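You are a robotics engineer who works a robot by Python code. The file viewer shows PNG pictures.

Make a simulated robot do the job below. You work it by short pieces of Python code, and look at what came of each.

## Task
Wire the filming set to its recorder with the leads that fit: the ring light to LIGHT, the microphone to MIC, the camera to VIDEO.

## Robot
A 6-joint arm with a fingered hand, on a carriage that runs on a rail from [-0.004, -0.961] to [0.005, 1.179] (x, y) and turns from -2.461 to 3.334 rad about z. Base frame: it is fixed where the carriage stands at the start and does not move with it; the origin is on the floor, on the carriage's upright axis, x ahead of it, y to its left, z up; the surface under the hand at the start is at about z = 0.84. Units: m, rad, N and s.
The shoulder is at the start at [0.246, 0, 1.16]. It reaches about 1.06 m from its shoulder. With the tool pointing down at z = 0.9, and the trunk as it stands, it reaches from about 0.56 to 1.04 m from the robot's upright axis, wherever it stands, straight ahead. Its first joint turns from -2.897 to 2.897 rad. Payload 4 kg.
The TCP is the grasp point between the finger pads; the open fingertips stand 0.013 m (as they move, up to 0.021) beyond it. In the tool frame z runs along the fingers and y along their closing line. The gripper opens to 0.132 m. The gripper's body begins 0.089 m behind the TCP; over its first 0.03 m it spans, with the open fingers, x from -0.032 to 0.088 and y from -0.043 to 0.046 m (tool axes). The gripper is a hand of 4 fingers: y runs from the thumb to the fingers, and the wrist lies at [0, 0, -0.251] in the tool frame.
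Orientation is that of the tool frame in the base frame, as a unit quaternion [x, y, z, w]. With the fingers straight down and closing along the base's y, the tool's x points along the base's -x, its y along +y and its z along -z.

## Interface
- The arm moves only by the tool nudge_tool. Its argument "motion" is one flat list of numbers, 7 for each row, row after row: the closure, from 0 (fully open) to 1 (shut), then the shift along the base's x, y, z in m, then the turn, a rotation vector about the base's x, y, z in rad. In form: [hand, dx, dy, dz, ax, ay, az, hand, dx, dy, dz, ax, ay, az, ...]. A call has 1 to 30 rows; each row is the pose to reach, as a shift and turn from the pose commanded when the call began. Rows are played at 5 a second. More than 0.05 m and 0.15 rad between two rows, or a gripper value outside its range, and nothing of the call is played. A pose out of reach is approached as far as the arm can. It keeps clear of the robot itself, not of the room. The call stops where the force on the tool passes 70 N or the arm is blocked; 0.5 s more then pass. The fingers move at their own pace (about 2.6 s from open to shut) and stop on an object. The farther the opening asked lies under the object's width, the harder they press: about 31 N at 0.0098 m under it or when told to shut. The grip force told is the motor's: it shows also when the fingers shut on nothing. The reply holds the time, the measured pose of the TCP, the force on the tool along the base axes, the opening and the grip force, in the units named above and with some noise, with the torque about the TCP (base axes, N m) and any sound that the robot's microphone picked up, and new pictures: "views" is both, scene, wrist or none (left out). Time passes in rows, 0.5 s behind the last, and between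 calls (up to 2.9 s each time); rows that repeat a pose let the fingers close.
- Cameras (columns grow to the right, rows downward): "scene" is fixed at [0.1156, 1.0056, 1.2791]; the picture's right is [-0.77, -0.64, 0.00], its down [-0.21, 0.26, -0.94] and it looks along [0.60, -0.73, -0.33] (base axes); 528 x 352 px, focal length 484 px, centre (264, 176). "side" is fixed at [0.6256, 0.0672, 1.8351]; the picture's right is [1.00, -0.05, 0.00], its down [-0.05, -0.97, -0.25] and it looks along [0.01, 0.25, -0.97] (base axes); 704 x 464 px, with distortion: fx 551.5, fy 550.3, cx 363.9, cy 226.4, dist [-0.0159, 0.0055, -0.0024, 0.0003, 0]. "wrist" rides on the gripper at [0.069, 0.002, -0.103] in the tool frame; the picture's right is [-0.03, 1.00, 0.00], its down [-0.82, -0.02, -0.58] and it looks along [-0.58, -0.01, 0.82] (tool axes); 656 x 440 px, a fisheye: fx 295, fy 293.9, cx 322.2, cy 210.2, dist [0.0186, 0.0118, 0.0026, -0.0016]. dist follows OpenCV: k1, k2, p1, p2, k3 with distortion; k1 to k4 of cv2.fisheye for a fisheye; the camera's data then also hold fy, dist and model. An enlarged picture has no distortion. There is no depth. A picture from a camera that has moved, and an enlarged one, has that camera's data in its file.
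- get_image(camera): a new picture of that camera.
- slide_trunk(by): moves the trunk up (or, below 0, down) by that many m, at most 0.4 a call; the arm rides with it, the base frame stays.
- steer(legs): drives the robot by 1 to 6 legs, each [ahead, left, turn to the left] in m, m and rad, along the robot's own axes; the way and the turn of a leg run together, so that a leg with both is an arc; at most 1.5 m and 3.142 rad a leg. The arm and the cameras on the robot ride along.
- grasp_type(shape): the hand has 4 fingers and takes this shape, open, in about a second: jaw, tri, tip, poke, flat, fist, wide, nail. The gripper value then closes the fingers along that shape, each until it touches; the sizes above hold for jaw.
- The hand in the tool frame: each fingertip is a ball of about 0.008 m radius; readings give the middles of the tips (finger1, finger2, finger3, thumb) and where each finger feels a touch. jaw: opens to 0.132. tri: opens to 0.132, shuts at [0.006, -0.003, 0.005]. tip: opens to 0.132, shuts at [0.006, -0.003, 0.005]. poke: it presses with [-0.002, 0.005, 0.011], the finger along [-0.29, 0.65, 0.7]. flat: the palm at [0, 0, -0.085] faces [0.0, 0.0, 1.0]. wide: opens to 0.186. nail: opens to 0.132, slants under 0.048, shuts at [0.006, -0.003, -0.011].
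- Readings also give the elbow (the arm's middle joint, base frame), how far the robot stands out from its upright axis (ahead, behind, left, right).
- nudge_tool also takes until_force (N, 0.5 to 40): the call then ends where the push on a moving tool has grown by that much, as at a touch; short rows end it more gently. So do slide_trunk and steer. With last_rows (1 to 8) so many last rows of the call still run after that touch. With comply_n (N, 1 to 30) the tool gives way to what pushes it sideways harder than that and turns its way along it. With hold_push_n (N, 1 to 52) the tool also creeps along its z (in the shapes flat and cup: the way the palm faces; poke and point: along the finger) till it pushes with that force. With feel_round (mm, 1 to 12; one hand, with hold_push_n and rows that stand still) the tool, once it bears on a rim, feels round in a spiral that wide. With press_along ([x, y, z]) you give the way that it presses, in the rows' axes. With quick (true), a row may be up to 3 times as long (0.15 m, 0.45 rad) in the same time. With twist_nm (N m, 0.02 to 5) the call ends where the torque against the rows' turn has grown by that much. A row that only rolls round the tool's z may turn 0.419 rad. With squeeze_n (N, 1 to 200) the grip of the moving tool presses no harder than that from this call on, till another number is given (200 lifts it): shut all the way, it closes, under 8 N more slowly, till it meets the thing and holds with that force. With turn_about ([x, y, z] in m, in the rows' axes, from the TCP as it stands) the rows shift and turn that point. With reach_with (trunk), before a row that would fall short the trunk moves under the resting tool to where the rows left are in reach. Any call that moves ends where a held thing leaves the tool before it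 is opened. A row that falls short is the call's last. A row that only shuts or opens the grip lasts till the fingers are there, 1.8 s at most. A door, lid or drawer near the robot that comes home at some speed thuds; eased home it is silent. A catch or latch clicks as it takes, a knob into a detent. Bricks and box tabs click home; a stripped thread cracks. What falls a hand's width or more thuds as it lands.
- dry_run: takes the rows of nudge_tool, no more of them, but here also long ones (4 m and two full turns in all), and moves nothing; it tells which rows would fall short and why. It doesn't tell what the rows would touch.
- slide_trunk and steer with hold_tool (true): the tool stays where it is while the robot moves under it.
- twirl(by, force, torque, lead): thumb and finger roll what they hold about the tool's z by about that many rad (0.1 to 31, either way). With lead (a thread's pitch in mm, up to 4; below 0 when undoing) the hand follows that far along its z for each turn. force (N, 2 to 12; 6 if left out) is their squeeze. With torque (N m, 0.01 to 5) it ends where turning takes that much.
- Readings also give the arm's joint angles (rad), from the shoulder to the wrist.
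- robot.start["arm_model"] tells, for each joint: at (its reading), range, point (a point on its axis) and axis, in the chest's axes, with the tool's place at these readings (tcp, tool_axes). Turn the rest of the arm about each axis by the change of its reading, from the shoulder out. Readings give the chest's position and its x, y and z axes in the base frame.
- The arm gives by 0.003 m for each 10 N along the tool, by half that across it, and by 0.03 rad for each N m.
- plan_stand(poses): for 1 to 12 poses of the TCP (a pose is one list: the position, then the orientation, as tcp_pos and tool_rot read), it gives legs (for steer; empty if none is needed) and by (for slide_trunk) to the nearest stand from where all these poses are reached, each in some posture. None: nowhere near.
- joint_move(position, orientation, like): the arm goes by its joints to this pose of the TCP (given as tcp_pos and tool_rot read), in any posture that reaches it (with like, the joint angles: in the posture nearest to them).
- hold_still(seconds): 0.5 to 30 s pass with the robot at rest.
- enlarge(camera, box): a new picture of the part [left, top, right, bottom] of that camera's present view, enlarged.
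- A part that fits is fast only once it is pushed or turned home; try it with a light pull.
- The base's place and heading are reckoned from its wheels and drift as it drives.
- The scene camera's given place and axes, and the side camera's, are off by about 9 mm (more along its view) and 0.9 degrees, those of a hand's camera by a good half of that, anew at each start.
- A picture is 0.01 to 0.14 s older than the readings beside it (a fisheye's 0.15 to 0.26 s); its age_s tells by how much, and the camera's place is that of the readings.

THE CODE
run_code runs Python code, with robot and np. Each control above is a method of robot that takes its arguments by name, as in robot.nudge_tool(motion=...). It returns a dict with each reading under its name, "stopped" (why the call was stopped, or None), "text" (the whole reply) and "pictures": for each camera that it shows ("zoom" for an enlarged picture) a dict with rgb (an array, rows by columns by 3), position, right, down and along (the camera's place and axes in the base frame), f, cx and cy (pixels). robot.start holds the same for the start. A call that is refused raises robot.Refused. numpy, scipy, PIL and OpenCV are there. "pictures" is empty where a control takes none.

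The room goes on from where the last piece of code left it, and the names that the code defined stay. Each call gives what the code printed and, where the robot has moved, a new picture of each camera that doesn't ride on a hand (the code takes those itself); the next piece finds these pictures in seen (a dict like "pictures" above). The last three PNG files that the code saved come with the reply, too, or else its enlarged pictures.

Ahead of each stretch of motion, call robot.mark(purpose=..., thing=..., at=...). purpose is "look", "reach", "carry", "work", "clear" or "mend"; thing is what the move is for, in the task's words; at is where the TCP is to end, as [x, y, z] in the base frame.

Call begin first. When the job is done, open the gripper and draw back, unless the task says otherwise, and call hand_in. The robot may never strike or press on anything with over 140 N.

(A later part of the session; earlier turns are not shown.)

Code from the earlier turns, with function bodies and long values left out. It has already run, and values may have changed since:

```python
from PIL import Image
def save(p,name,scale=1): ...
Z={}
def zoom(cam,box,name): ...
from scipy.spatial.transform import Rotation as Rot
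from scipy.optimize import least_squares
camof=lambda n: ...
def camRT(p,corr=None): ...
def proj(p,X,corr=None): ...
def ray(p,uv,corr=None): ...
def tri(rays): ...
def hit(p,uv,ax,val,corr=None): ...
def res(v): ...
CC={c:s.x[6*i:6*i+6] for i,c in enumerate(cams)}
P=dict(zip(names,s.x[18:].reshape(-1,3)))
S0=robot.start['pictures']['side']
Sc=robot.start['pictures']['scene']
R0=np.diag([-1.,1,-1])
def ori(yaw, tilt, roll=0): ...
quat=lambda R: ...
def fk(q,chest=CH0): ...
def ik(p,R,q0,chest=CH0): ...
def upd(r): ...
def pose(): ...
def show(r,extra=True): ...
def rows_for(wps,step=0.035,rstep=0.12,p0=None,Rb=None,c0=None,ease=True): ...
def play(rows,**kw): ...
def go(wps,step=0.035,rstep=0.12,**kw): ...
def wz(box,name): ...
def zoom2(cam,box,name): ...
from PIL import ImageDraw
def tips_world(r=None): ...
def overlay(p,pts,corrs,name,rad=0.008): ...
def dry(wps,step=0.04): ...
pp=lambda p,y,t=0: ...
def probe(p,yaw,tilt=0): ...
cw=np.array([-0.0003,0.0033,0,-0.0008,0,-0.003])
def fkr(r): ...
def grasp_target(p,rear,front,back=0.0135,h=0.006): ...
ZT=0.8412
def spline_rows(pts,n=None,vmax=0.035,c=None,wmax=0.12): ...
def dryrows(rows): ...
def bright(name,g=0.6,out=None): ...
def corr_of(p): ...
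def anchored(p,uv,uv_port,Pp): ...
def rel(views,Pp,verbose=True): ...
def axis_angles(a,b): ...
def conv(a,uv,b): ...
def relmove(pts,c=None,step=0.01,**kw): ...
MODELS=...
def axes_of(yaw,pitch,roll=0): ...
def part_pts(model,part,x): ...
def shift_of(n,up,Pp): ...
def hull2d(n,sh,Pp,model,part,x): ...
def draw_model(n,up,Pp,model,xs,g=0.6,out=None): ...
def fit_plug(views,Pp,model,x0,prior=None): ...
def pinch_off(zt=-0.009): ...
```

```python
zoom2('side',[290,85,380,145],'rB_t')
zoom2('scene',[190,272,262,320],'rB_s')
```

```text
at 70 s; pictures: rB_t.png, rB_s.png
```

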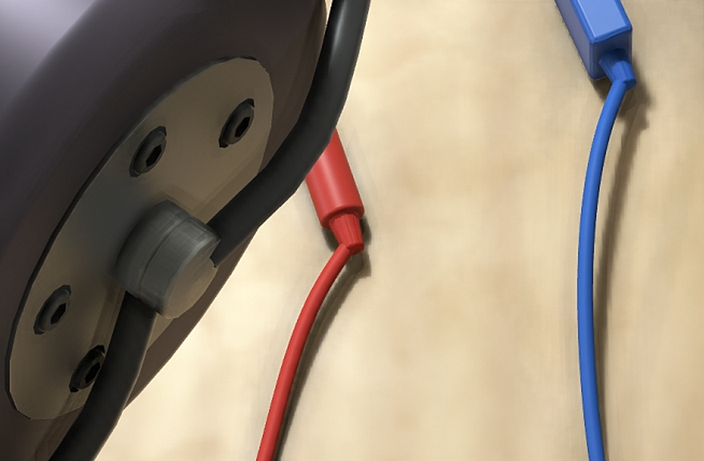

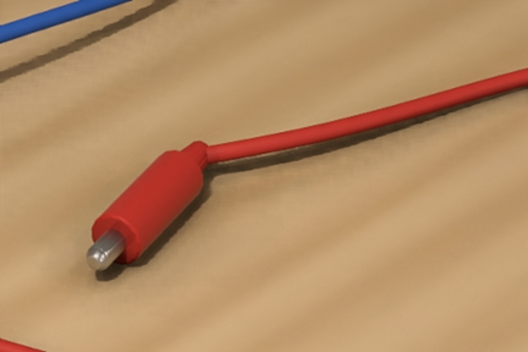

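```python
tl=hit(Z['rB_t'],(353,247),2,0.8473,CC['side']); tl2=hit(Z['rB_s'],(200,153),2,0.8473,CC['scene']); tp=hit(Z['rB_s'],(94,261),2,0.8473,CC['scene']); print(tl,tl2,tp,axis_angles(tl2,tp))
OFF=np.array([-0.002,0.003,0])
d=(tp-tl2)/np.linalg.norm(tp-tl2); hy=axis_angles(tl2,tp)[0]-5
def hdir(y): return np.array([np.cos(np.radians(y)),np.sin(np.radians(y)),0])
tcp=(tl+tl2)/2+d*0.0233-0.018*hdir(hy)+OFF; print(tcp,hy)
robot.mark(purpose='clear',thing='ring light lead (red), first plug',at=[0.745,0.675,0.92])
r=play([[1.0,0.0017,0,0,0,0,0],[0.79,0.0017,0,0,0,0,0],[0.79,0.0017,0,0,0,0,0],[0.79,0.0017,0,0,0,0,0]])
p0,_=pose()
rows=spline_rows([(p0[0]-0.006,p0[1],0.90,-3,0,0,0.79),(0.70,0.63,0.935,30,0,0,0.79),(0.62,0.56,0.915,hy-15,0,0,0.79),(tcp[0],tcp[1],0.862,hy,0,0,0.79)],vmax=0.028)
rows+=[rows[-1]]; print(len(rows))
if r['opening']>0.018 and dryrows(rows):
    robot.mark(purpose='reach',thing='ring light lead (red), second plug',at=[float(tcp[0]),float(tcp[1]),0.838])
    r=play(rows)
    p=wz([245,110,405,270],'g_w')
    zoom2('scene',[25,225,125,300],'s')
```

```text
[0.5914 0.5436 0.8473] [0.5919 0.5434 0.8473] [0.5805 0.5862 0.8473] (np.float64(104.95717798849822), np.float64(0.0), np.float64(44.28650235765292))
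[0.5868 0.5513 0.8473] 99.95717798849822
{'time_s': 71.7, 'stopped': None, 'tcp_pos': [0.7652, 0.6784, 0.8708], 'force': [0.7, 0.5, -0.3], 'ft_torque': [0.02, -0.05, 0.0], 'opening': 0.0283, 'grasp_force': 0.0, 'fingertips': [[0.0184, 0.0217, -0.0107], [-0.0182, 0.0216, -0.0114], [-0.0176, -0.0222, -0.011], [0.0178, -0.0226, -0.0114]], 'joint angles': [-0.874, 0.806, 0.0, 1.148, 0.002, 1.183, -0.654]}
  > mean force: [-0.14, 0.44, 0.39]
  > joints allow a turn about the tool's z of: [3.665, -2.269]
  yaw -2.52 roll 0.11 tilt -0.00
21
every row is in reach
{'time_s': 76.1, 'stopped': None, 'tcp_pos': [0.5853, 0.5521, 0.8624], 'force': [0.8, -0.4, 0.8], 'ft_torque': [0.0, 0.04, 0.02], 'opening': 0.0283, 'grasp_force': 0.1, 'fingertips': [[0.0184, 0.0217, -0.0107], [-0.0182, 0.0216, -0.0114], [-0.0176, -0.0222, -0.011], [0.0178, -0.0226, -0.0114]], 'joint angles': [-0.99, 0.363, 0.0, 1.965, 0.005, 0.812, -2.328]}
  > joints allow a turn about the tool's z of: [5.236, -0.698]
  yaw 99.73 roll 0.15 tilt 0.18
at 76 s; pictures: scene, side, g_w.png, s.png
```

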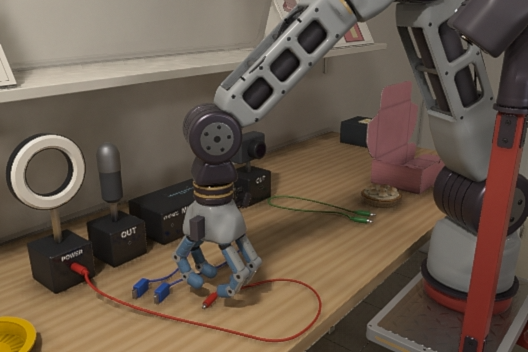

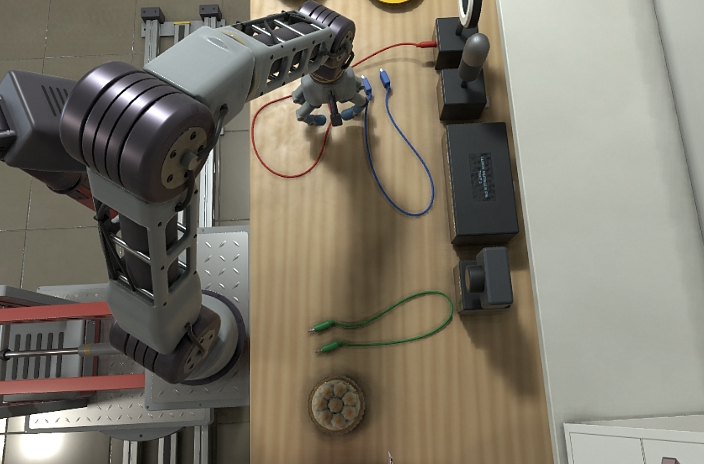

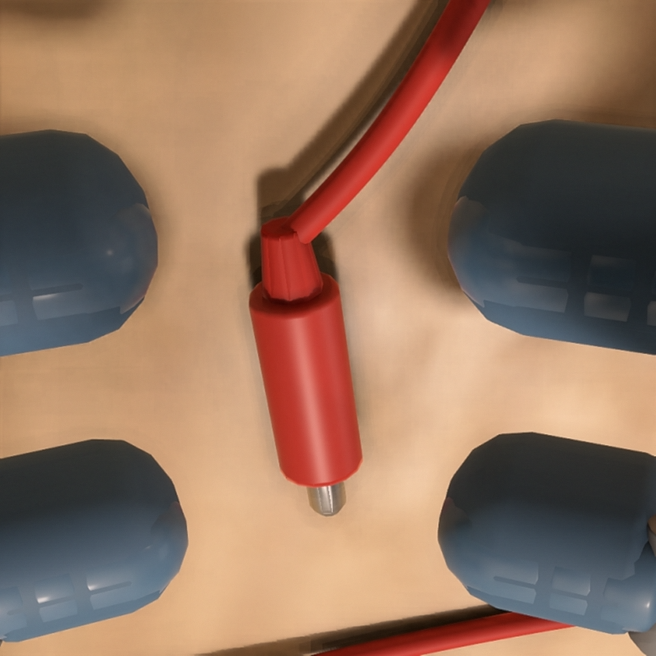

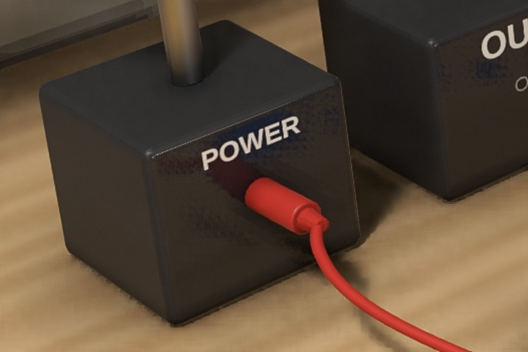

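```python
def tool_hit(p,uv,z):
    p0,Rb=p['tcp']; return Rb.T@(hit(p,uv,2,z,cw)-p0)
print('earlier grip',tool_hit(Z['r12_w'],(303,320),ZT+.006),tool_hit(Z['r12_w'],(330,513),ZT+.006))
def grasp_delta(p,rear,front,g=0.013,skew=5,h=0.006):
    a=hit(p,rear,2,ZT+h,cw);b=hit(p,front,2,ZT+h,cw);d=(b-a)/np.linalg.norm(b-a);py=np.degrees(np.arctan2(d[1],d[0]))
    p0,Rb=p['tcp']; y0=Rot.from_matrix(Rb@R0.T).as_euler('ZXY',degrees=True)[0]
    hy=py-skew; tcp=b-d*g-0.018*hdir(hy); dy=(hy-y0+180)%360-180
    print('rear',a,'front',b,'len %.1f yaw %.1f'%(1000*np.linalg.norm(b-a),py),'delta',1000*(tcp-p0)[:2],dy); return 1000*(tcp-p0),dy
dl,dy=grasp_delta(p,(295,295),(321,463),g=0.0125)
z0=pose()[0][2]*1000
r=relmove([(dl[0],dl[1],844-z0,0,0,dy,0.006),(dl[0],dl[1],834-z0,0,0,dy,0.002)],until_force=3)
p=wz([245,130,405,290],'g_w')
```

```text
earlier grip [-0.0003 -0.0013 -0.0092] [-0.0273  0.0011 -0.0092]
rear [0.587  0.5542 0.8472] front [0.5799 0.5795 0.8472] len 26.3 yaw 105.6 delta [ 1.2811 -2.3338] 0.9104288978953718
{'time_s': 78.5, 'stopped': "stopped in row 9: the force on the tool changed by as much as was asked; the commanded pose now lies on the row's line, as far along as the tool got", 'tcp_pos': [0.5867, 0.5496, 0.8365], 'force': [-0.1, 0.5, 1.6], 'ft_torque': [-0.03, -0.07, 0.06], 'opening': 0.0286, 'grasp_force': 0.2, 'fingertips': [[0.0184, 0.0217, -0.0107], [-0.0182, 0.0216, -0.0114], [-0.0176, -0.0222, -0.011], [0.0178, -0.0226, -0.0114]], 'joint angles': [-0.981, 0.401, 0.0, 1.99, 0.005, 0.75, -2.353]}
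  > touch: [-, -, -, [0.0181, -0.0217, -0.0034]]
  > joints allow a turn about the tool's z of: [5.236, -0.524]
  > stopped in row 9: the force on the tool changed by as much as was asked; the commanded pose now lies on the row's line, as far along as the tool got
  yaw 100.71 roll 0.06 tilt 0.25
fk [0.5876 0.5486 0.8373]
at 78 s; pictures: scene, side, g_w.png
```

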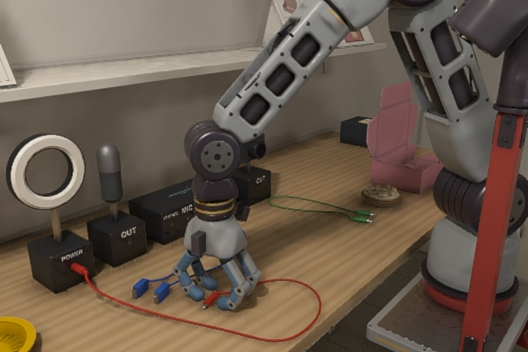

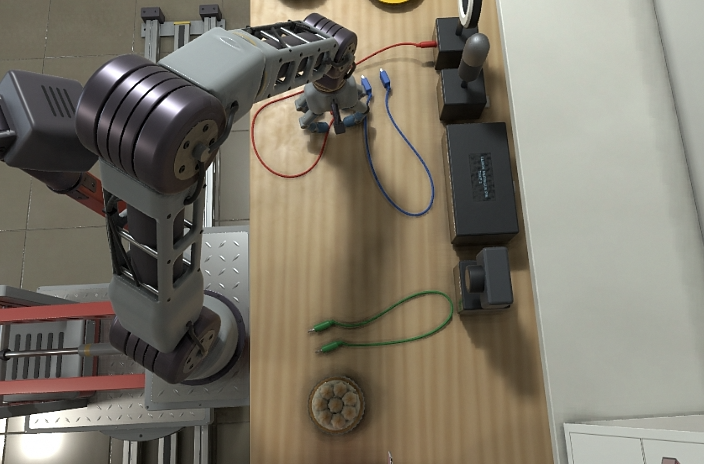

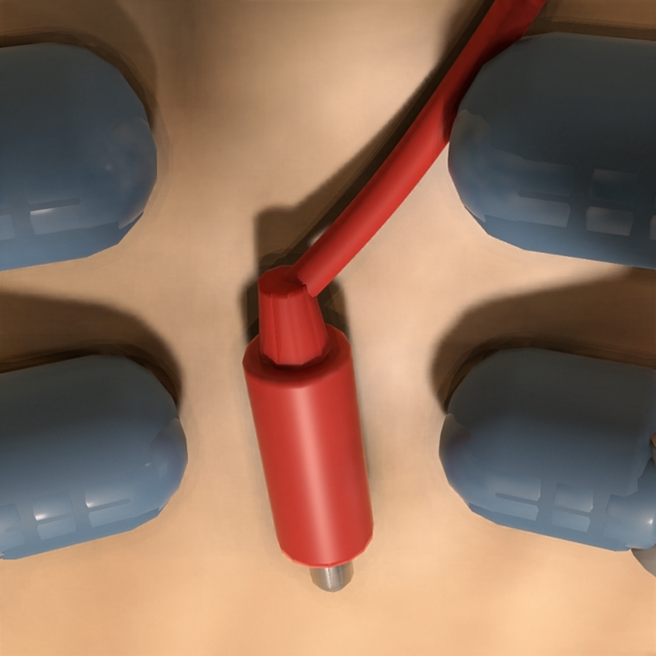

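```python
r=play([[1.0,0,0,0,0,0,0]]*7,squeeze_n=6,hold_push_n=3)
p=wz([245,130,405,290],'g_w')
if r['grasp_force']>3:
    robot.mark(purpose='carry',thing='ring light lead (red), second plug to LIGHT',at=[0.72,0.387,0.875])
    r=play([[1.0,0,0,z,0,0,0] for z in (0.003,0.008,0.016,0.024,0.032,0.04)],squeeze_n=6)
    p=wz([245,130,405,290],'g2_w')
```

```text
{'time_s': 81.2, 'stopped': None, 'tcp_pos': [0.5866, 0.5496, 0.8368], 'force': [-0.9, -0.5, 3.1], 'ft_torque': [-0.03, -0.01, -0.03], 'opening': 0.0024, 'grasp_force': 6.7, 'fingertips': [[0.018, 0.0056, -0.0101], [-0.0182, 0.0121, -0.0111], [-0.0187, -0.0121, -0.0107], [0.018, -0.008, -0.01]], 'joint angles': [-0.983, 0.401, 0.0, 1.99, 0.005, 0.75, -2.351]}
  > mean force: [-0.32, -0.17, 3.43]
  > touch: [[0.0183, 0.0072, -0.003], [-0.0197, 0.0061, -0.01], [-0.0169, -0.0075, -0.0105], [0.0192, -0.0073, -0.0028]]
  > joints allow a turn about the tool's z of: [5.236, -0.524]
  yaw 100.71 roll 0.07 tilt 0.09
{'time_s': 83.6, 'stopped': None, 'tcp_pos': [0.5875, 0.5489, 0.8765], 'force': [-0.3, -0.6, -0.2], 'ft_torque': [0.01, 0.03, 0.03], 'opening': 0.002, 'grasp_force': 6.0, 'fingertips': [[0.018, 0.0056, -0.0101], [-0.0182, 0.0121, -0.0111], [-0.0187, -0.0121, -0.0107], [0.018, -0.008, -0.01]], 'joint angles': [-0.981, 0.342, 0.0, 1.953, 0.005, 0.845, -2.351]}
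  > touch: [-, [-0.0197, 0.0068, -0.0096], [-0.0164, -0.0068, -0.0099], -]
  > joints allow a turn about the tool's z of: [5.236, -0.524]
  yaw 100.71 roll 0.06 tilt 0.25
at 84 s; pictures: scene, side, g_w.png, g2_w.png
```

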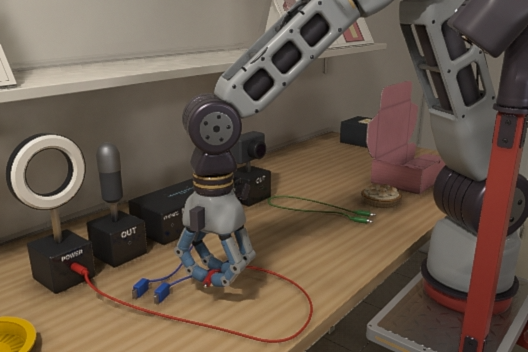

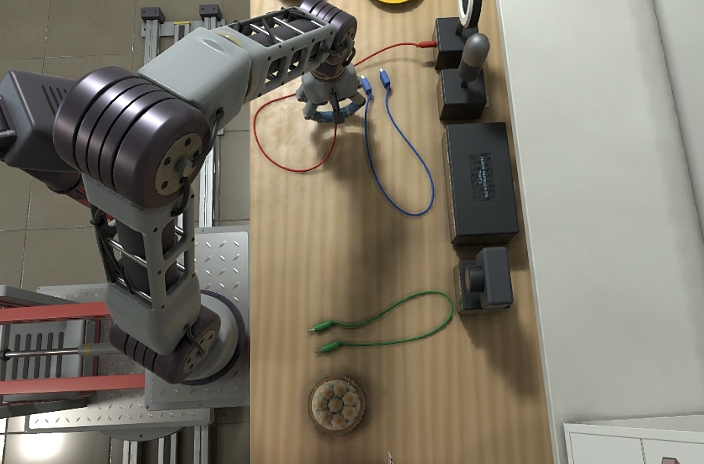

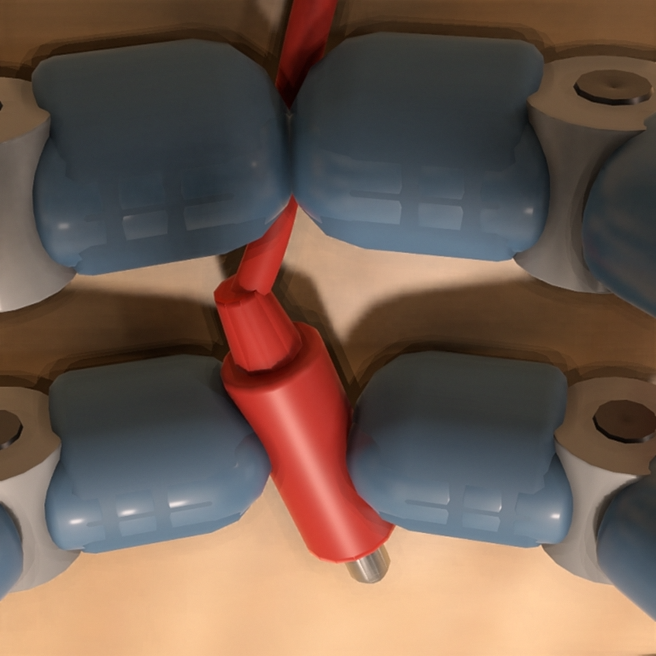

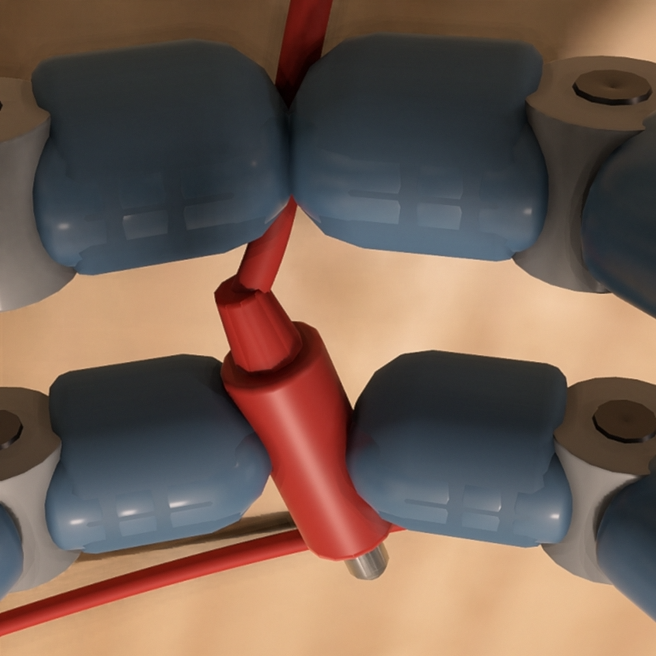

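```python
def fit_inhand(n,parts,model,x0=(30,3,9.0,15,0),prior=(10,10,0.7,20,3),draw=True):
    """pose in the upright hand frame (x ahead, y left, z up, origin TCP), mm/deg"""
    p=Z[n]; p0,Rb=p['tcp']; H=Rb@R0.T
    q=dict(p); q['position']=H.T@(np.array(p['position'])-p0)
    for k in('right','down','along'): q[k]=H.T@np.array(p[k])
    Z['_h']=q; x0=np.array(x0,float)
    def f(x):
        out=[]
        for part,pts in parts.items():
            _,h=hull2d('_h',np.zeros(3),np.zeros(3),model,part,x); out+=list((np.array(pts,float)@h.equations[:,:2].T+h.equations[:,2]).max(1)/1.5)
        return np.r_[out,(x-x0)/np.array(prior)]
    s=least_squares(f,x0,loss='soft_l1'); x=s.x
    L=MODELS[model]['pin']; L=L[:,0].max() if isinstance(L,np.ndarray) else L[-1][0]
    tip=x[:3]+axes_of(x[3],x[4])[:,0]*L
    print('in hand: front',x[:3].round(1),'angles',x[3:].round(1),'tip',tip.round(1),'res',(1.5*s.fun).round(1))
    if draw:
        im=Image.fromarray(p['rgb']); d=ImageDraw.Draw(im)
        for part in MODELS[model]:
            qq,h=hull2d('_h',np.zeros(3),np.zeros(3),model,part,x); v=qq[h.vertices]; d.line([tuple(a) for a in np.r_[v,v[:1]]],fill='lime')
        im.save(n+'_o.png')
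    return x,tip
xh,tiph=fit_inhand('g2_w',dict(body=[(224,385),(335,362),(352,402),(313,324),(288,515),(310,549),(345,560),(385,535)],pin=[(349,566),(368,580),(386,555)],relief=[(216,295),(271,291),(240,277)]),'red')
def pre_pose(port,tiph,hy,gap,dz=0.0):
    return np.array(port)+[-gap,0,dz]-Rot.from_euler('z',hy,degrees=True).apply(tiph/1000)
T=pre_pose(P['LIGHT']+[0.001,0.003,0],tiph,-6,0.011); print(T)
rows=spline_rows([(0.60,0.51,0.93,80,0,0,1),(0.645,0.42,0.94,30,0,0,1),(0.70,T[1],0.89,-3,0,0,1),(T[0]-0.008,T[1],T[2]+0.0005,-6,0,0,1),(T[0],T[1],T[2],-6,0,0,1)],vmax=0.028)
rows+=[rows[-1]]*2; print(len(rows))
if abs(xh[3]-17)<4 and dryrows(rows):
    r=play(rows); print(fkr(r)[0])
    p=wz([295,215,385,305],'q_w'); bright('q_w')
    uv=proj(S0,P['LIGHT']+[-0.02,0,0],CC['side']); zoom2('side',[uv[0]-21,uv[1]-14,uv[0]+21,uv[1]+14],'q_t')
```

```text
in hand: front [31.5  3.1  7.5] angles [17.3 -3.6] tip [40.1  5.8  6.9] res [-1.9 -0.2 -0.3  2.6  0.9 -1.6  0.6 -1.6 -2.3  0.6 -1.8 -0.1 -1.9 -0.9  0.2  0.  -3.3  0.2 -1.8]
[0.74   0.3856 0.8726]
22
every row is in reach
{'time_s': 89.5, 'stopped': None, 'tcp_pos': [0.739, 0.3852, 0.8732], 'force': [-0.1, 0.1, 0.2], 'ft_torque': [-0.03, -0.03, 0.0], 'opening': 0.0021, 'grasp_force': 5.9, 'fingertips': [[0.018, 0.0056, -0.0101], [-0.0182, 0.0121, -0.0111], [-0.0187, -0.0121, -0.0107], [0.018, -0.008, -0.01]], 'joint angles': [-0.52, 0.349, 0.0, 1.958, 0.002, 0.838, -0.949]}
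  > mean force: [-0.24, 0.26, -0.03]
  > touch: [-, [-0.02, 0.006, -0.0092], [-0.0158, -0.0061, -0.0088], -]
  > joints allow a turn about the tool's z of: [3.84, -1.92]
  yaw -5.84 roll -0.13 tilt -0.22
[0.7393 0.3846 0.8722]
at 90 s; pictures: scene, side, g2_w_o.png, q_w.png, q_t.png
```

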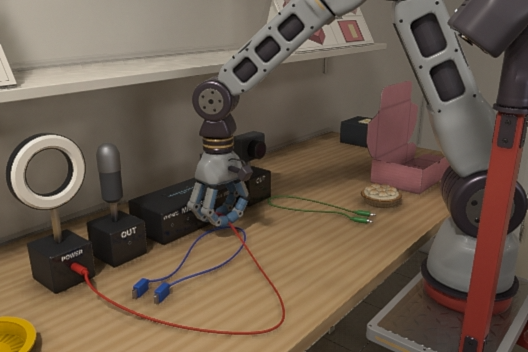

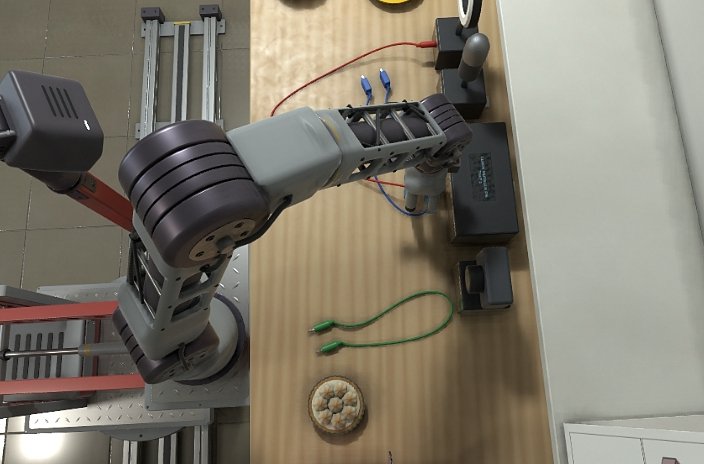

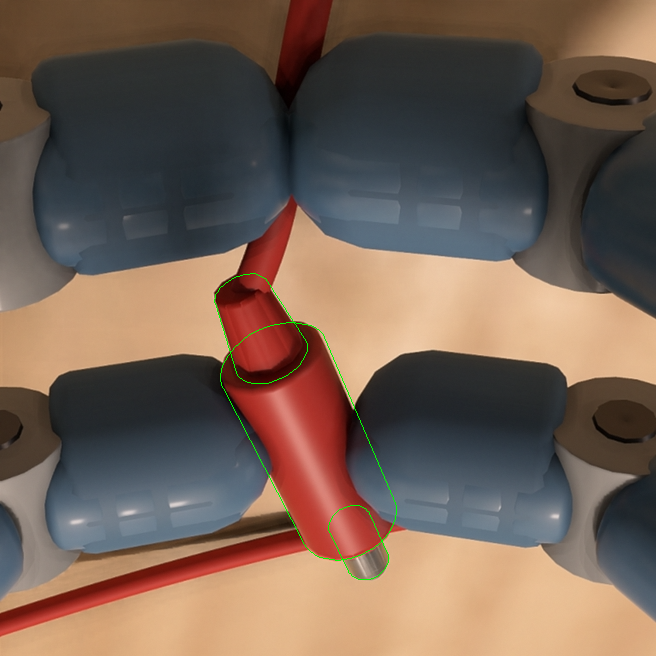

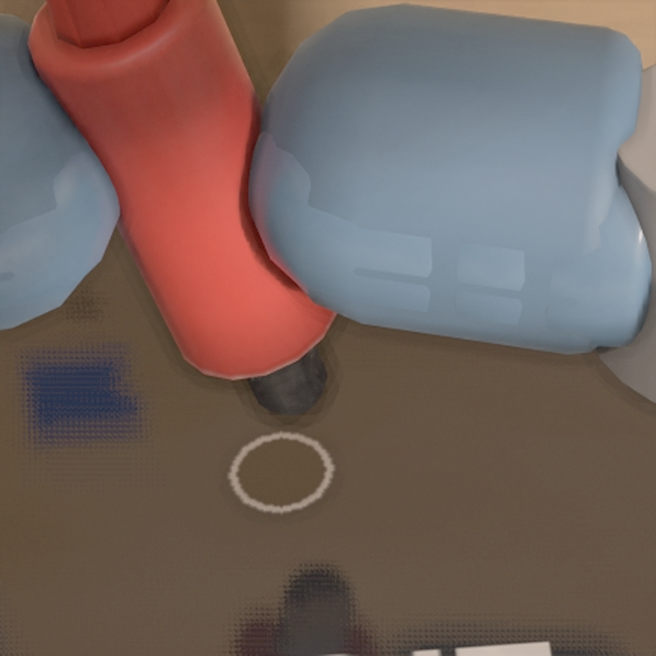

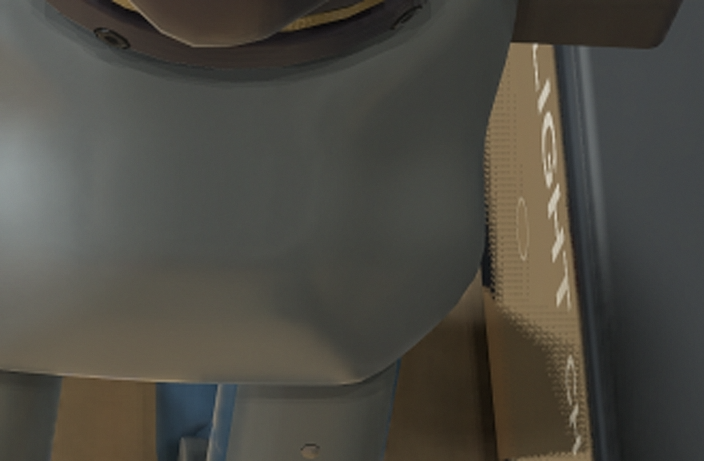

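```python
_pp=part_pts
def part_pts(model,part,x):
    if part.startswith('m_'):
        q=_pp(model,part[2:],x).copy(); q[:,0]*=-1; return q
    return _pp(model,part,x)
def draw_model(n,up,Pp,model,xs,g=0.6,out=None):
    sh=shift_of(n,up,Pp); im=Image.fromarray((255*(Z[n]['rgb']/255.)**g).astype(np.uint8)); d=ImageDraw.Draw(im)
    for x,col in zip(xs,['lime','yellow','cyan']):
        for part in list(MODELS[model])+['m_pin','m_body']:
            q,h=hull2d(n,sh,Pp,model,part,x); v=q[h.vertices]; d.line([tuple(a) for a in np.r_[v,v[:1]]],fill=col,width=1)
    d.ellipse([up[0]-2,up[1]-2,up[0]+2,up[1]+2],fill='magenta'); im.save((out or n+'_o')+'.png')
draw_model('p4_w',(329,384),P['POWER'],'red',[[-16.9,-1.0,-0.3,0.1,1.2]])
V={'q_w':((282,472),dict(body=[(30,45),(45,85),(219,10),(256,105),(135,255),(183,350),(237,378),(290,365),(332,320)],pin=[(251,385),(290,415),(326,370)],m_pin=[(318,566),(285,605),(350,605)]))}
x,tip=fit_plug(V,P['LIGHT'],'red',[-20,0,0,11,0],prior=[10,10,10,10,3])
draw_model('q_w',V['q_w'][0],P['LIGHT'],'red',[x])
uv=proj(Sc,P['LIGHT']+[-0.02,0,0],CC['scene']); zoom2('scene',[uv[0]-30,uv[1]-20,uv[0]+30,uv[1]+20],'q_s')
draw_model('q_s',conv('video_s',(68,239),'q_s'),P['LIGHT'],'red',[x])
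```

```text
front [-18.83   0.25   2.47] angles [11.64 -2.31] TIP [-10.02   2.06   2.11] res px [-0.3 -2.4 -5.6 -8.8 -5.2 -4.5  0.2  2.1 -1.  -0.5 -0.2 -0.3 -1.1 -0.1 -4.3  0.2  0.   0.4  0.1 -1.2]
at 90 s; pictures: q_w_o.png, q_s.png, q_s_o.png
```

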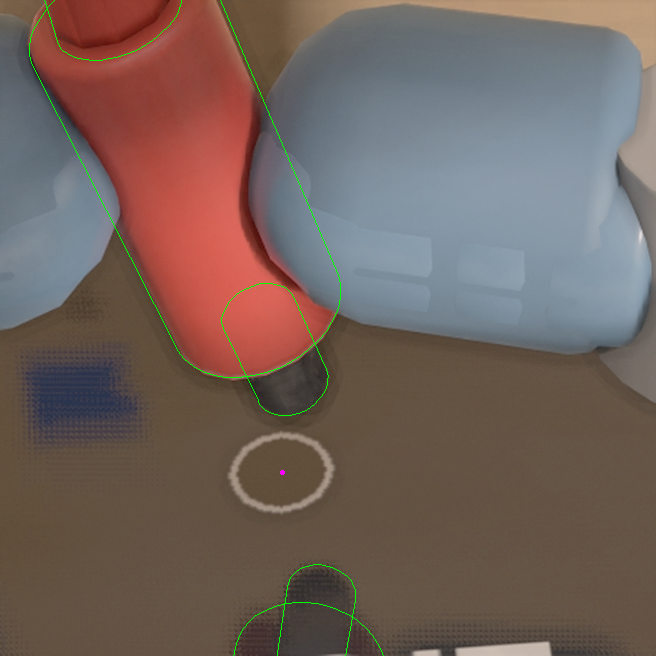

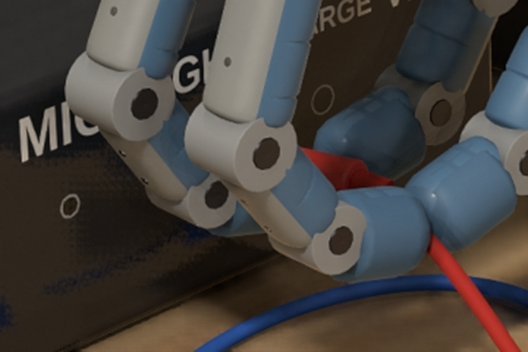

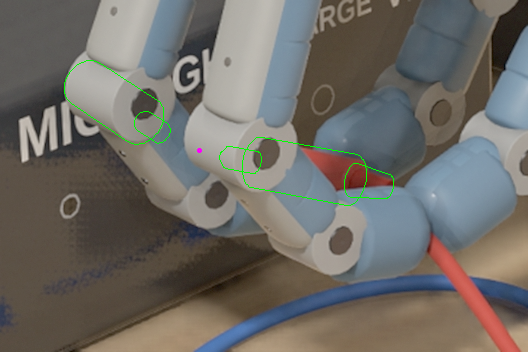

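View /workdir/runs/start0/p4_w_o.png

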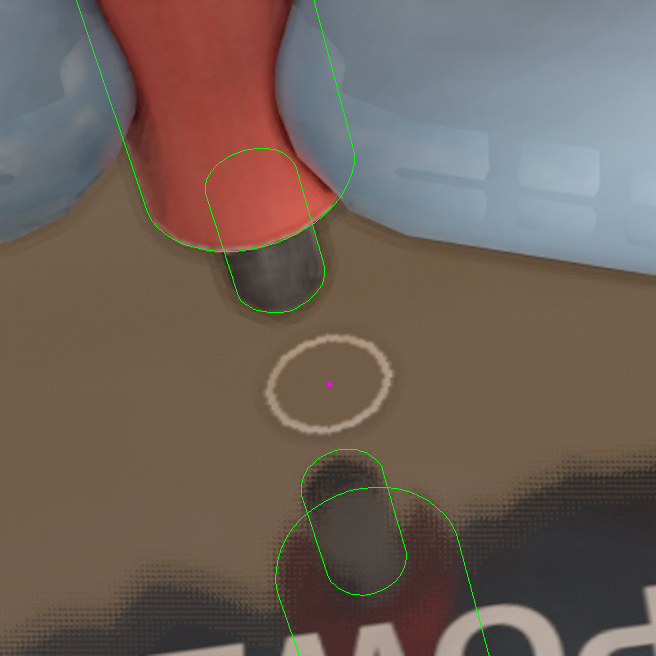

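```python
robot.mark(purpose='work',thing='ring light lead (red), second plug into LIGHT',at=[0.76,0.387,0.871])
r=relmove([(4,-2.1,-2.0,0,0,0,0.002),(6.5,-2.1,-2.0,0,0,0,0.0015),(6.5,-2.1,-2.0),(6.5,-2.1,-2.0)])
p=wz([305,235,375,305],'q_w'); bright('q_w')
```

```text
{'time_s': 91.0, 'stopped': None, 'tcp_pos': [0.7468, 0.3841, 0.8714], 'force': [0.3, 0.1, 0.3], 'ft_torque': [-0.02, -0.01, 0.03], 'opening': 0.0021, 'grasp_force': 5.1, 'fingertips': [[0.018, 0.0056, -0.0101], [-0.0182, 0.0121, -0.0111], [-0.0187, -0.0121, -0.0107], [0.018, -0.008, -0.01]], 'joint angles': [-0.511, 0.363, 0.0, 1.939, 0.002, 0.843, -0.958]}
  > mean force: [-0.06, -0.35, -0.25]
  > touch: [-, [-0.0202, 0.0058, -0.0094], [-0.0156, -0.0075, -0.0088], -]
  > joints allow a turn about the tool's z of: [3.84, -1.92]
  yaw -5.84 roll -0.13 tilt -0.22
fk [0.7472 0.384  0.8711]
at 91 s; pictures: scene, side, q_w.png
```

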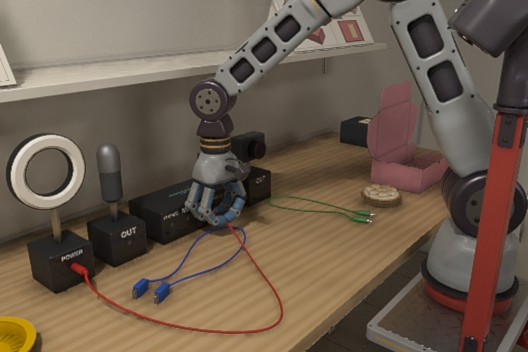

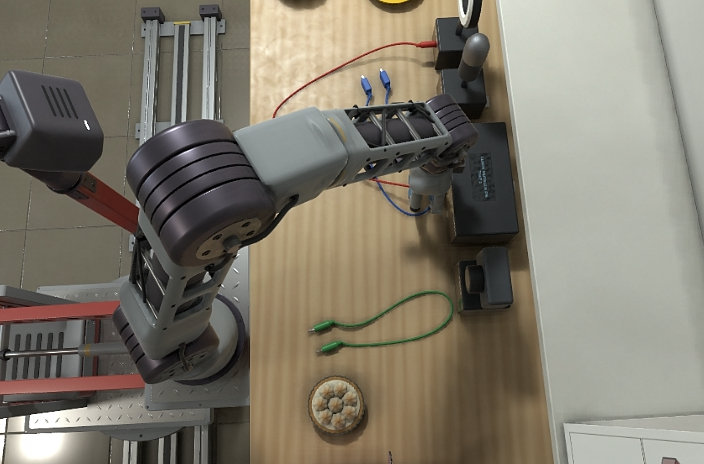

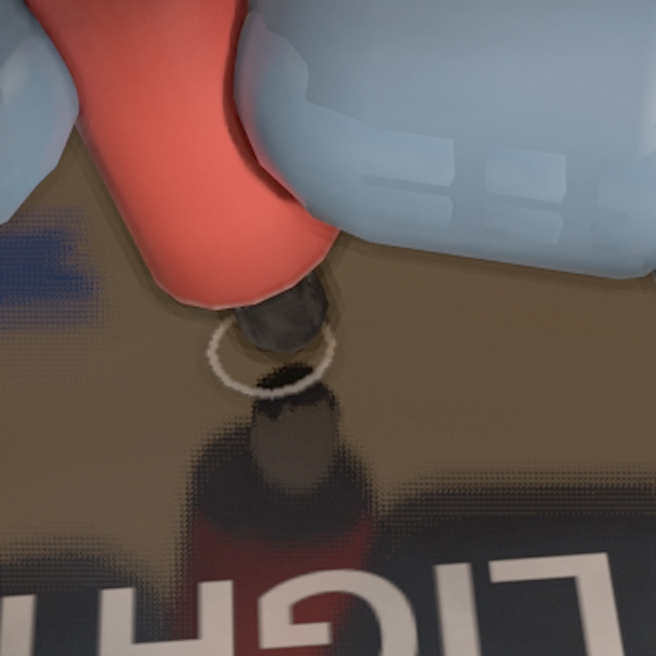

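```python
r=relmove([(0.7,-1.0,-0.3,0,0,0,0.001),(6.0,-1.0,-0.3,0,0,0,0.001)],until_force=3.5)
p=wz([305,235,375,305],'q_w'); bright('q_w')
```

```text
{'time_s': 93.0, 'stopped': None, 'tcp_pos': [0.7517, 0.3823, 0.871], 'force': [-2.2, -1.5, 0.2], 'ft_torque': [-0.03, 0.0, -0.02], 'opening': 0.0018, 'grasp_force': 5.8, 'fingertips': [[0.018, 0.0056, -0.0101], [-0.0176, 0.0106, -0.0111], [-0.0179, -0.0126, -0.011], [0.018, -0.008, -0.01]], 'joint angles': [-0.504, 0.368, 0.0, 1.93, 0.0, 0.845, -0.963]}
  > touch: [-, [-0.0214, 0.0059, -0.0081], [-0.0155, -0.007, -0.0091], -]
  > joints allow a turn about the tool's z of: [3.84, -1.92]
  yaw -5.84 roll -0.13 tilt -0.22
fk [0.7518 0.3822 0.8715]
at 93 s; pictures: scene, side, q_w.png
```

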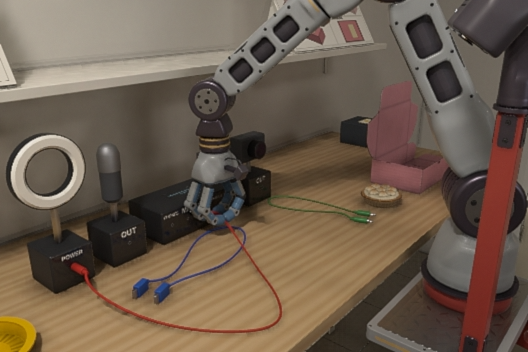

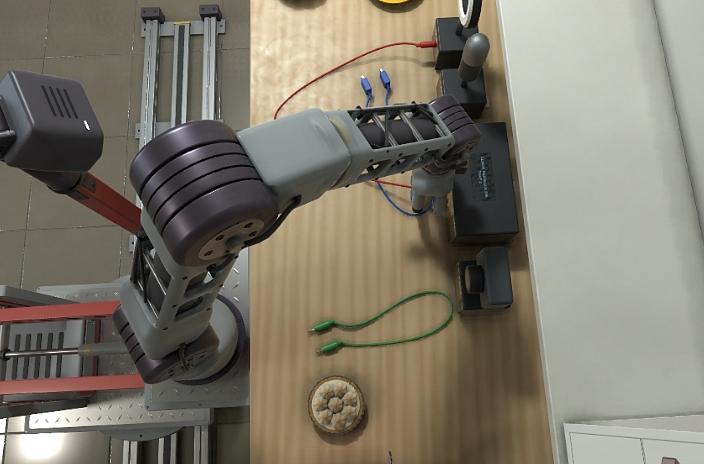

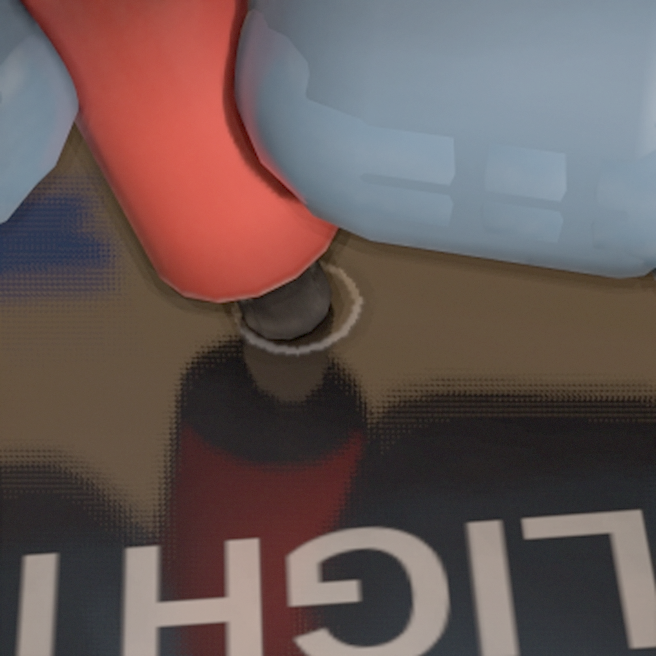

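```python
r=relmove([(1.5,6.0,0,0,0,0,0.001),(1.5,6.0,0),(1.5,6.0,0)],until_force=7)
p=wz([285,200,385,300],'q_w'); bright('q_w')
```

```text
{'time_s': 95.0, 'stopped': None, 'tcp_pos': [0.7509, 0.3879, 0.8716], 'force': [-4.4, -3.1, 0.3], 'ft_torque': [0.01, -0.05, -0.16], 'opening': 0.0015, 'grasp_force': 6.1, 'fingertips': [[0.018, 0.0056, -0.0101], [-0.0176, 0.0086, -0.0118], [-0.0175, -0.0137, -0.0116], [0.018, -0.008, -0.01]], 'joint angles': [-0.515, 0.375, 0.0, 1.92, 0.0, 0.848, -0.951]}
  > mean force: [-4.23, -3.55, 0.42]
  > touch: [-, [-0.0211, 0.0027, -0.0081], [-0.0173, -0.0088, -0.0085], -]
  > joints allow a turn about the tool's z of: [3.84, -1.92]
  yaw -6.19 roll -0.01 tilt -0.11
fk [0.752  0.3885 0.8711]
at 96 s; pictures: scene, side, q_w.png
```

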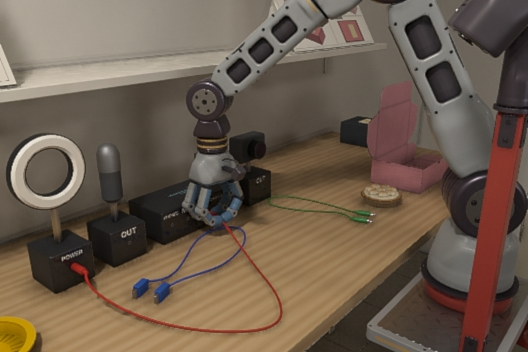

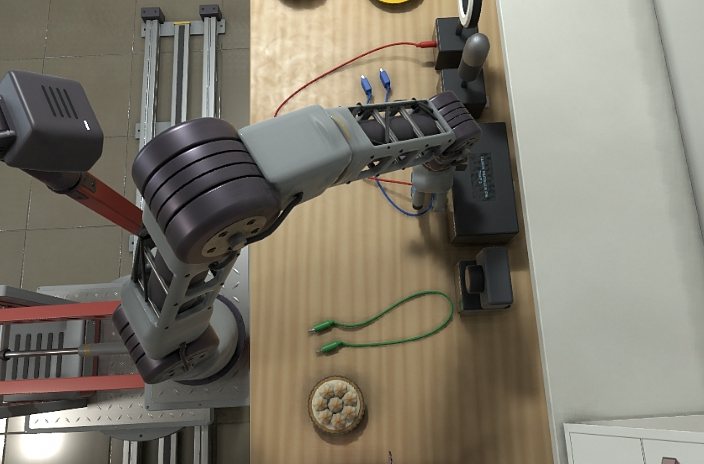

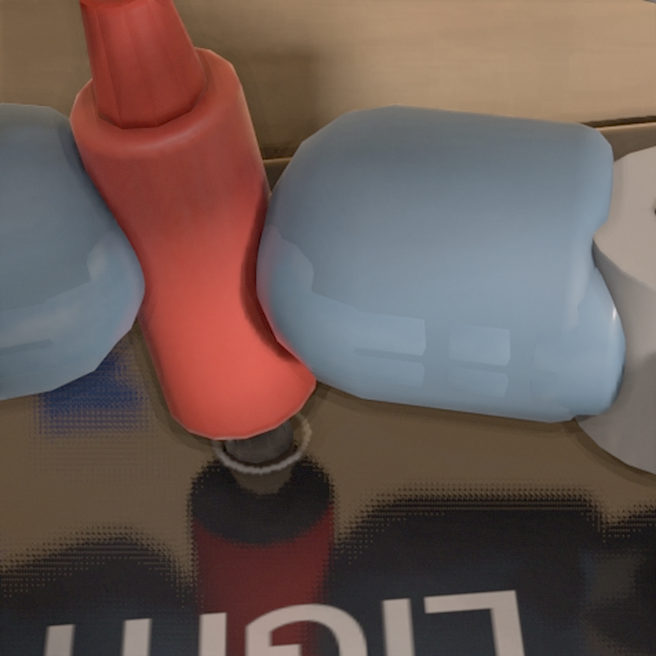

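```python
V={'q_w':((262,436),dict(body=[(71,120),(90,165),(245,92),(262,160),(215,52),(145,335),(171,415),(222,439),(275,428),(314,385)],pin=[(224,445),(293,430)],m_body=[(191,510),(333,505),(194,590),(328,570)],relief=[(84,30),(190,40)]))}
x,tip=fit_plug(V,P['LIGHT'],'red',[-6,0,0,5,0],prior=[10,10,10,10,3])
draw_model('q_w',V['q_w'][0],P['LIGHT'],'red',[x])
```

```text
front [-3.62 -0.82 -1.42] angles [6.13 5.11] TIP [ 5.3   0.14 -0.62] res px [ 0.7 -3.4  1.2 -0.7  0.5 -1.4 -0.   0.4  1.1 -3.4  2.6  0.1 -6.5  0.1 -3.8 -4.   0.2 -3.8  0.4 -0.1 -0.2  0.2  2.6]
at 96 s; pictures: q_w_o.png
```

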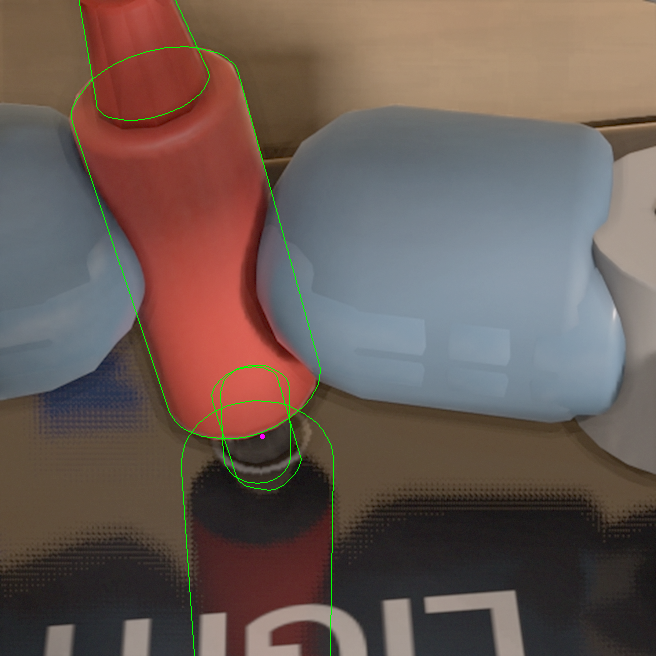

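```python
r=relmove([(1.2,2.6,0,0,0,0,0.001),(1.2,2.6,0),(1.2,2.6,0)],until_force=7)
p=wz([285,200,385,300],'q_w'); bright('q_w')
```

```text
{'time_s': 98.4, 'stopped': None, 'tcp_pos': [0.7539, 0.3905, 0.8709], 'force': [-6.4, -3.6, 1.0], 'ft_torque': [0.02, -0.09, -0.21], 'opening': 0.0014, 'grasp_force': 6.3, 'fingertips': [[0.018, 0.0056, -0.0101], [-0.0181, 0.0073, -0.013], [-0.0174, -0.0155, -0.0108], [0.018, -0.008, -0.01]], 'joint angles': [-0.517, 0.38, 0.0, 1.911, 0.0, 0.853, -0.948]}
  > mean force: [-6.52, -3.42, 0.93]
  > touch: [-, [-0.0209, 0.0015, -0.0079], [-0.0181, -0.0095, -0.009], -]
  > joints allow a turn about the tool's z of: [3.84, -1.92]
  yaw -6.19 roll -0.13 tilt -0.22
fk [0.7536 0.3906 0.8714]
at 98 s; pictures: scene, side, q_w.png
```

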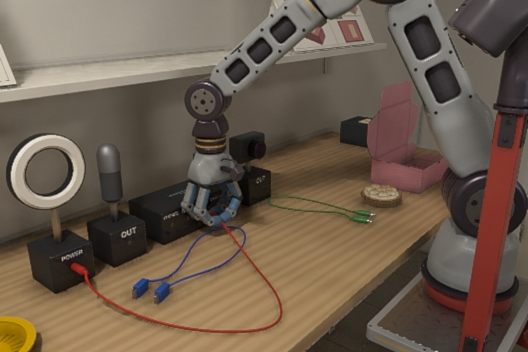

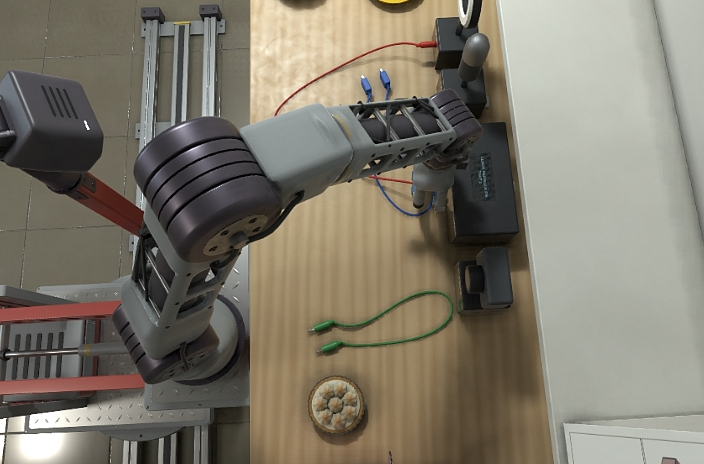

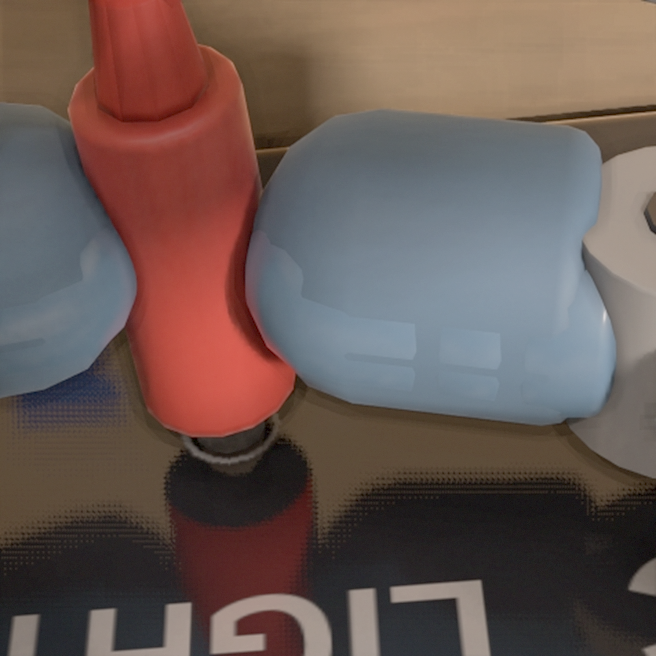

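```python
r=relmove([(0,0,0),(2,0,0,0,0,1.5,0.001),(8,-0.7,0,0,0,4,0.001),(8,-0.7,0,0,0,4)],until_force=10,squeeze_n=20,turn_about=pinch_off())
p=wz([285,200,385,300],'q_w'); bright('q_w')
```

```text
{'time_s': 100.8, 'stopped': None, 'tcp_pos': [0.7587, 0.3881, 0.871], 'force': [-11.8, -0.9, -1.7], 'ft_torque': [0.0, -0.05, -0.11], 'opening': 0.0, 'grasp_force': 20.5, 'fingertips': [[0.018, 0.0056, -0.0101], [-0.0182, 0.0082, -0.0122], [-0.0176, -0.0134, -0.011], [0.0178, -0.0072, -0.0102]], 'joint angles': [-0.51, 0.389, 0.0, 1.897, -0.002, 0.86, -1.019]}
  > touch: [-, [-0.0224, 0.0029, -0.0078], [-0.0179, -0.0081, -0.0074], -]
  > joints allow a turn about the tool's z of: [4.014, -1.92]
  > heard: snap
  yaw -2.29 roll -0.23 tilt -0.22
fk [0.759  0.3893 0.8712]
at 101 s; pictures: scene, side, q_w.png
```

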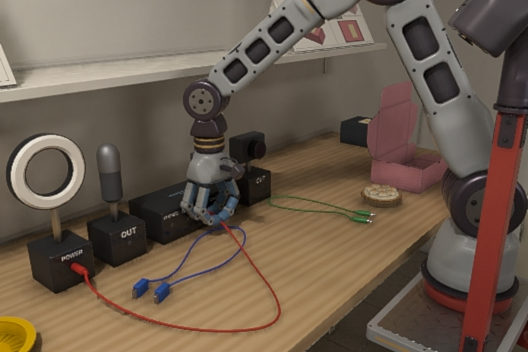

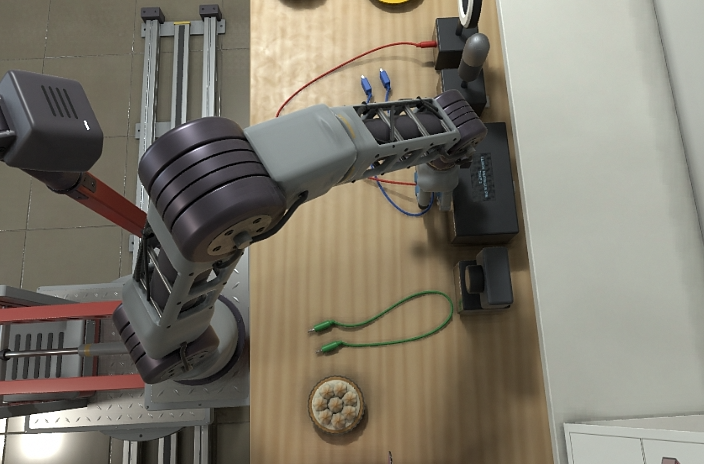

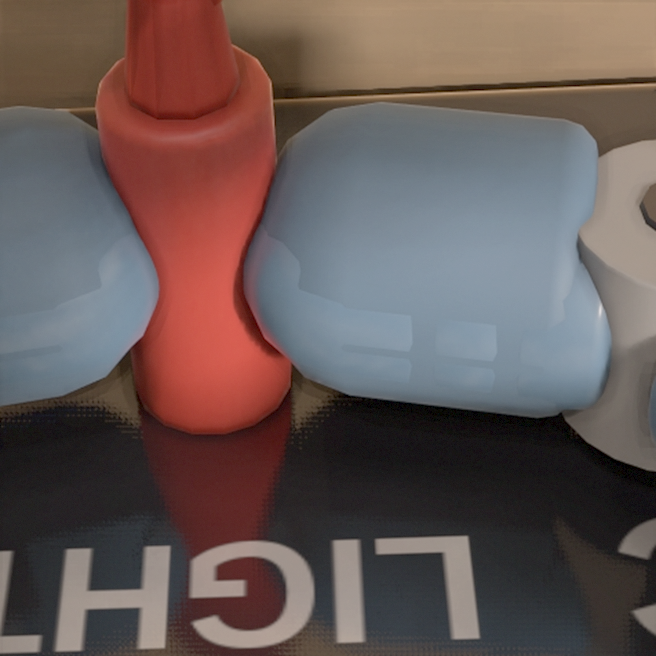

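```python
r=relmove([(-4.8,0,0,0,0,0,0.0012),(-4.8,0,0),(-4.8,0,0)])
p=wz([285,200,385,300],'q_w'); bright('q_w')
zoom2('side',[285,270,465,390],'g_t')
```

```text
{'time_s': 102.1, 'stopped': None, 'tcp_pos': [0.7583, 0.3883, 0.8709], 'force': [0.4, -3.4, -0.6], 'ft_torque': [0.0, -0.02, -0.1], 'opening': 0.0, 'grasp_force': 20.1, 'fingertips': [[0.018, 0.0056, -0.0101], [-0.0182, 0.0082, -0.0122], [-0.0176, -0.0134, -0.011], [0.0178, -0.0072, -0.0102]], 'joint angles': [-0.511, 0.386, 0.0, 1.902, -0.003, 0.855, -1.018]}
  > mean force: [1.02, -2.83, -0.21]
  > touch: [-, [-0.0209, 0.0032, -0.0074], [-0.0179, -0.0081, -0.0079], -]
  > joints allow a turn about the tool's z of: [4.014, -1.92]
  yaw -2.41 roll -0.11 tilt 0.00
fk [0.7584 0.3889 0.871 ]
at 102 s; pictures: scene, side, q_w.png, g_t.png
```

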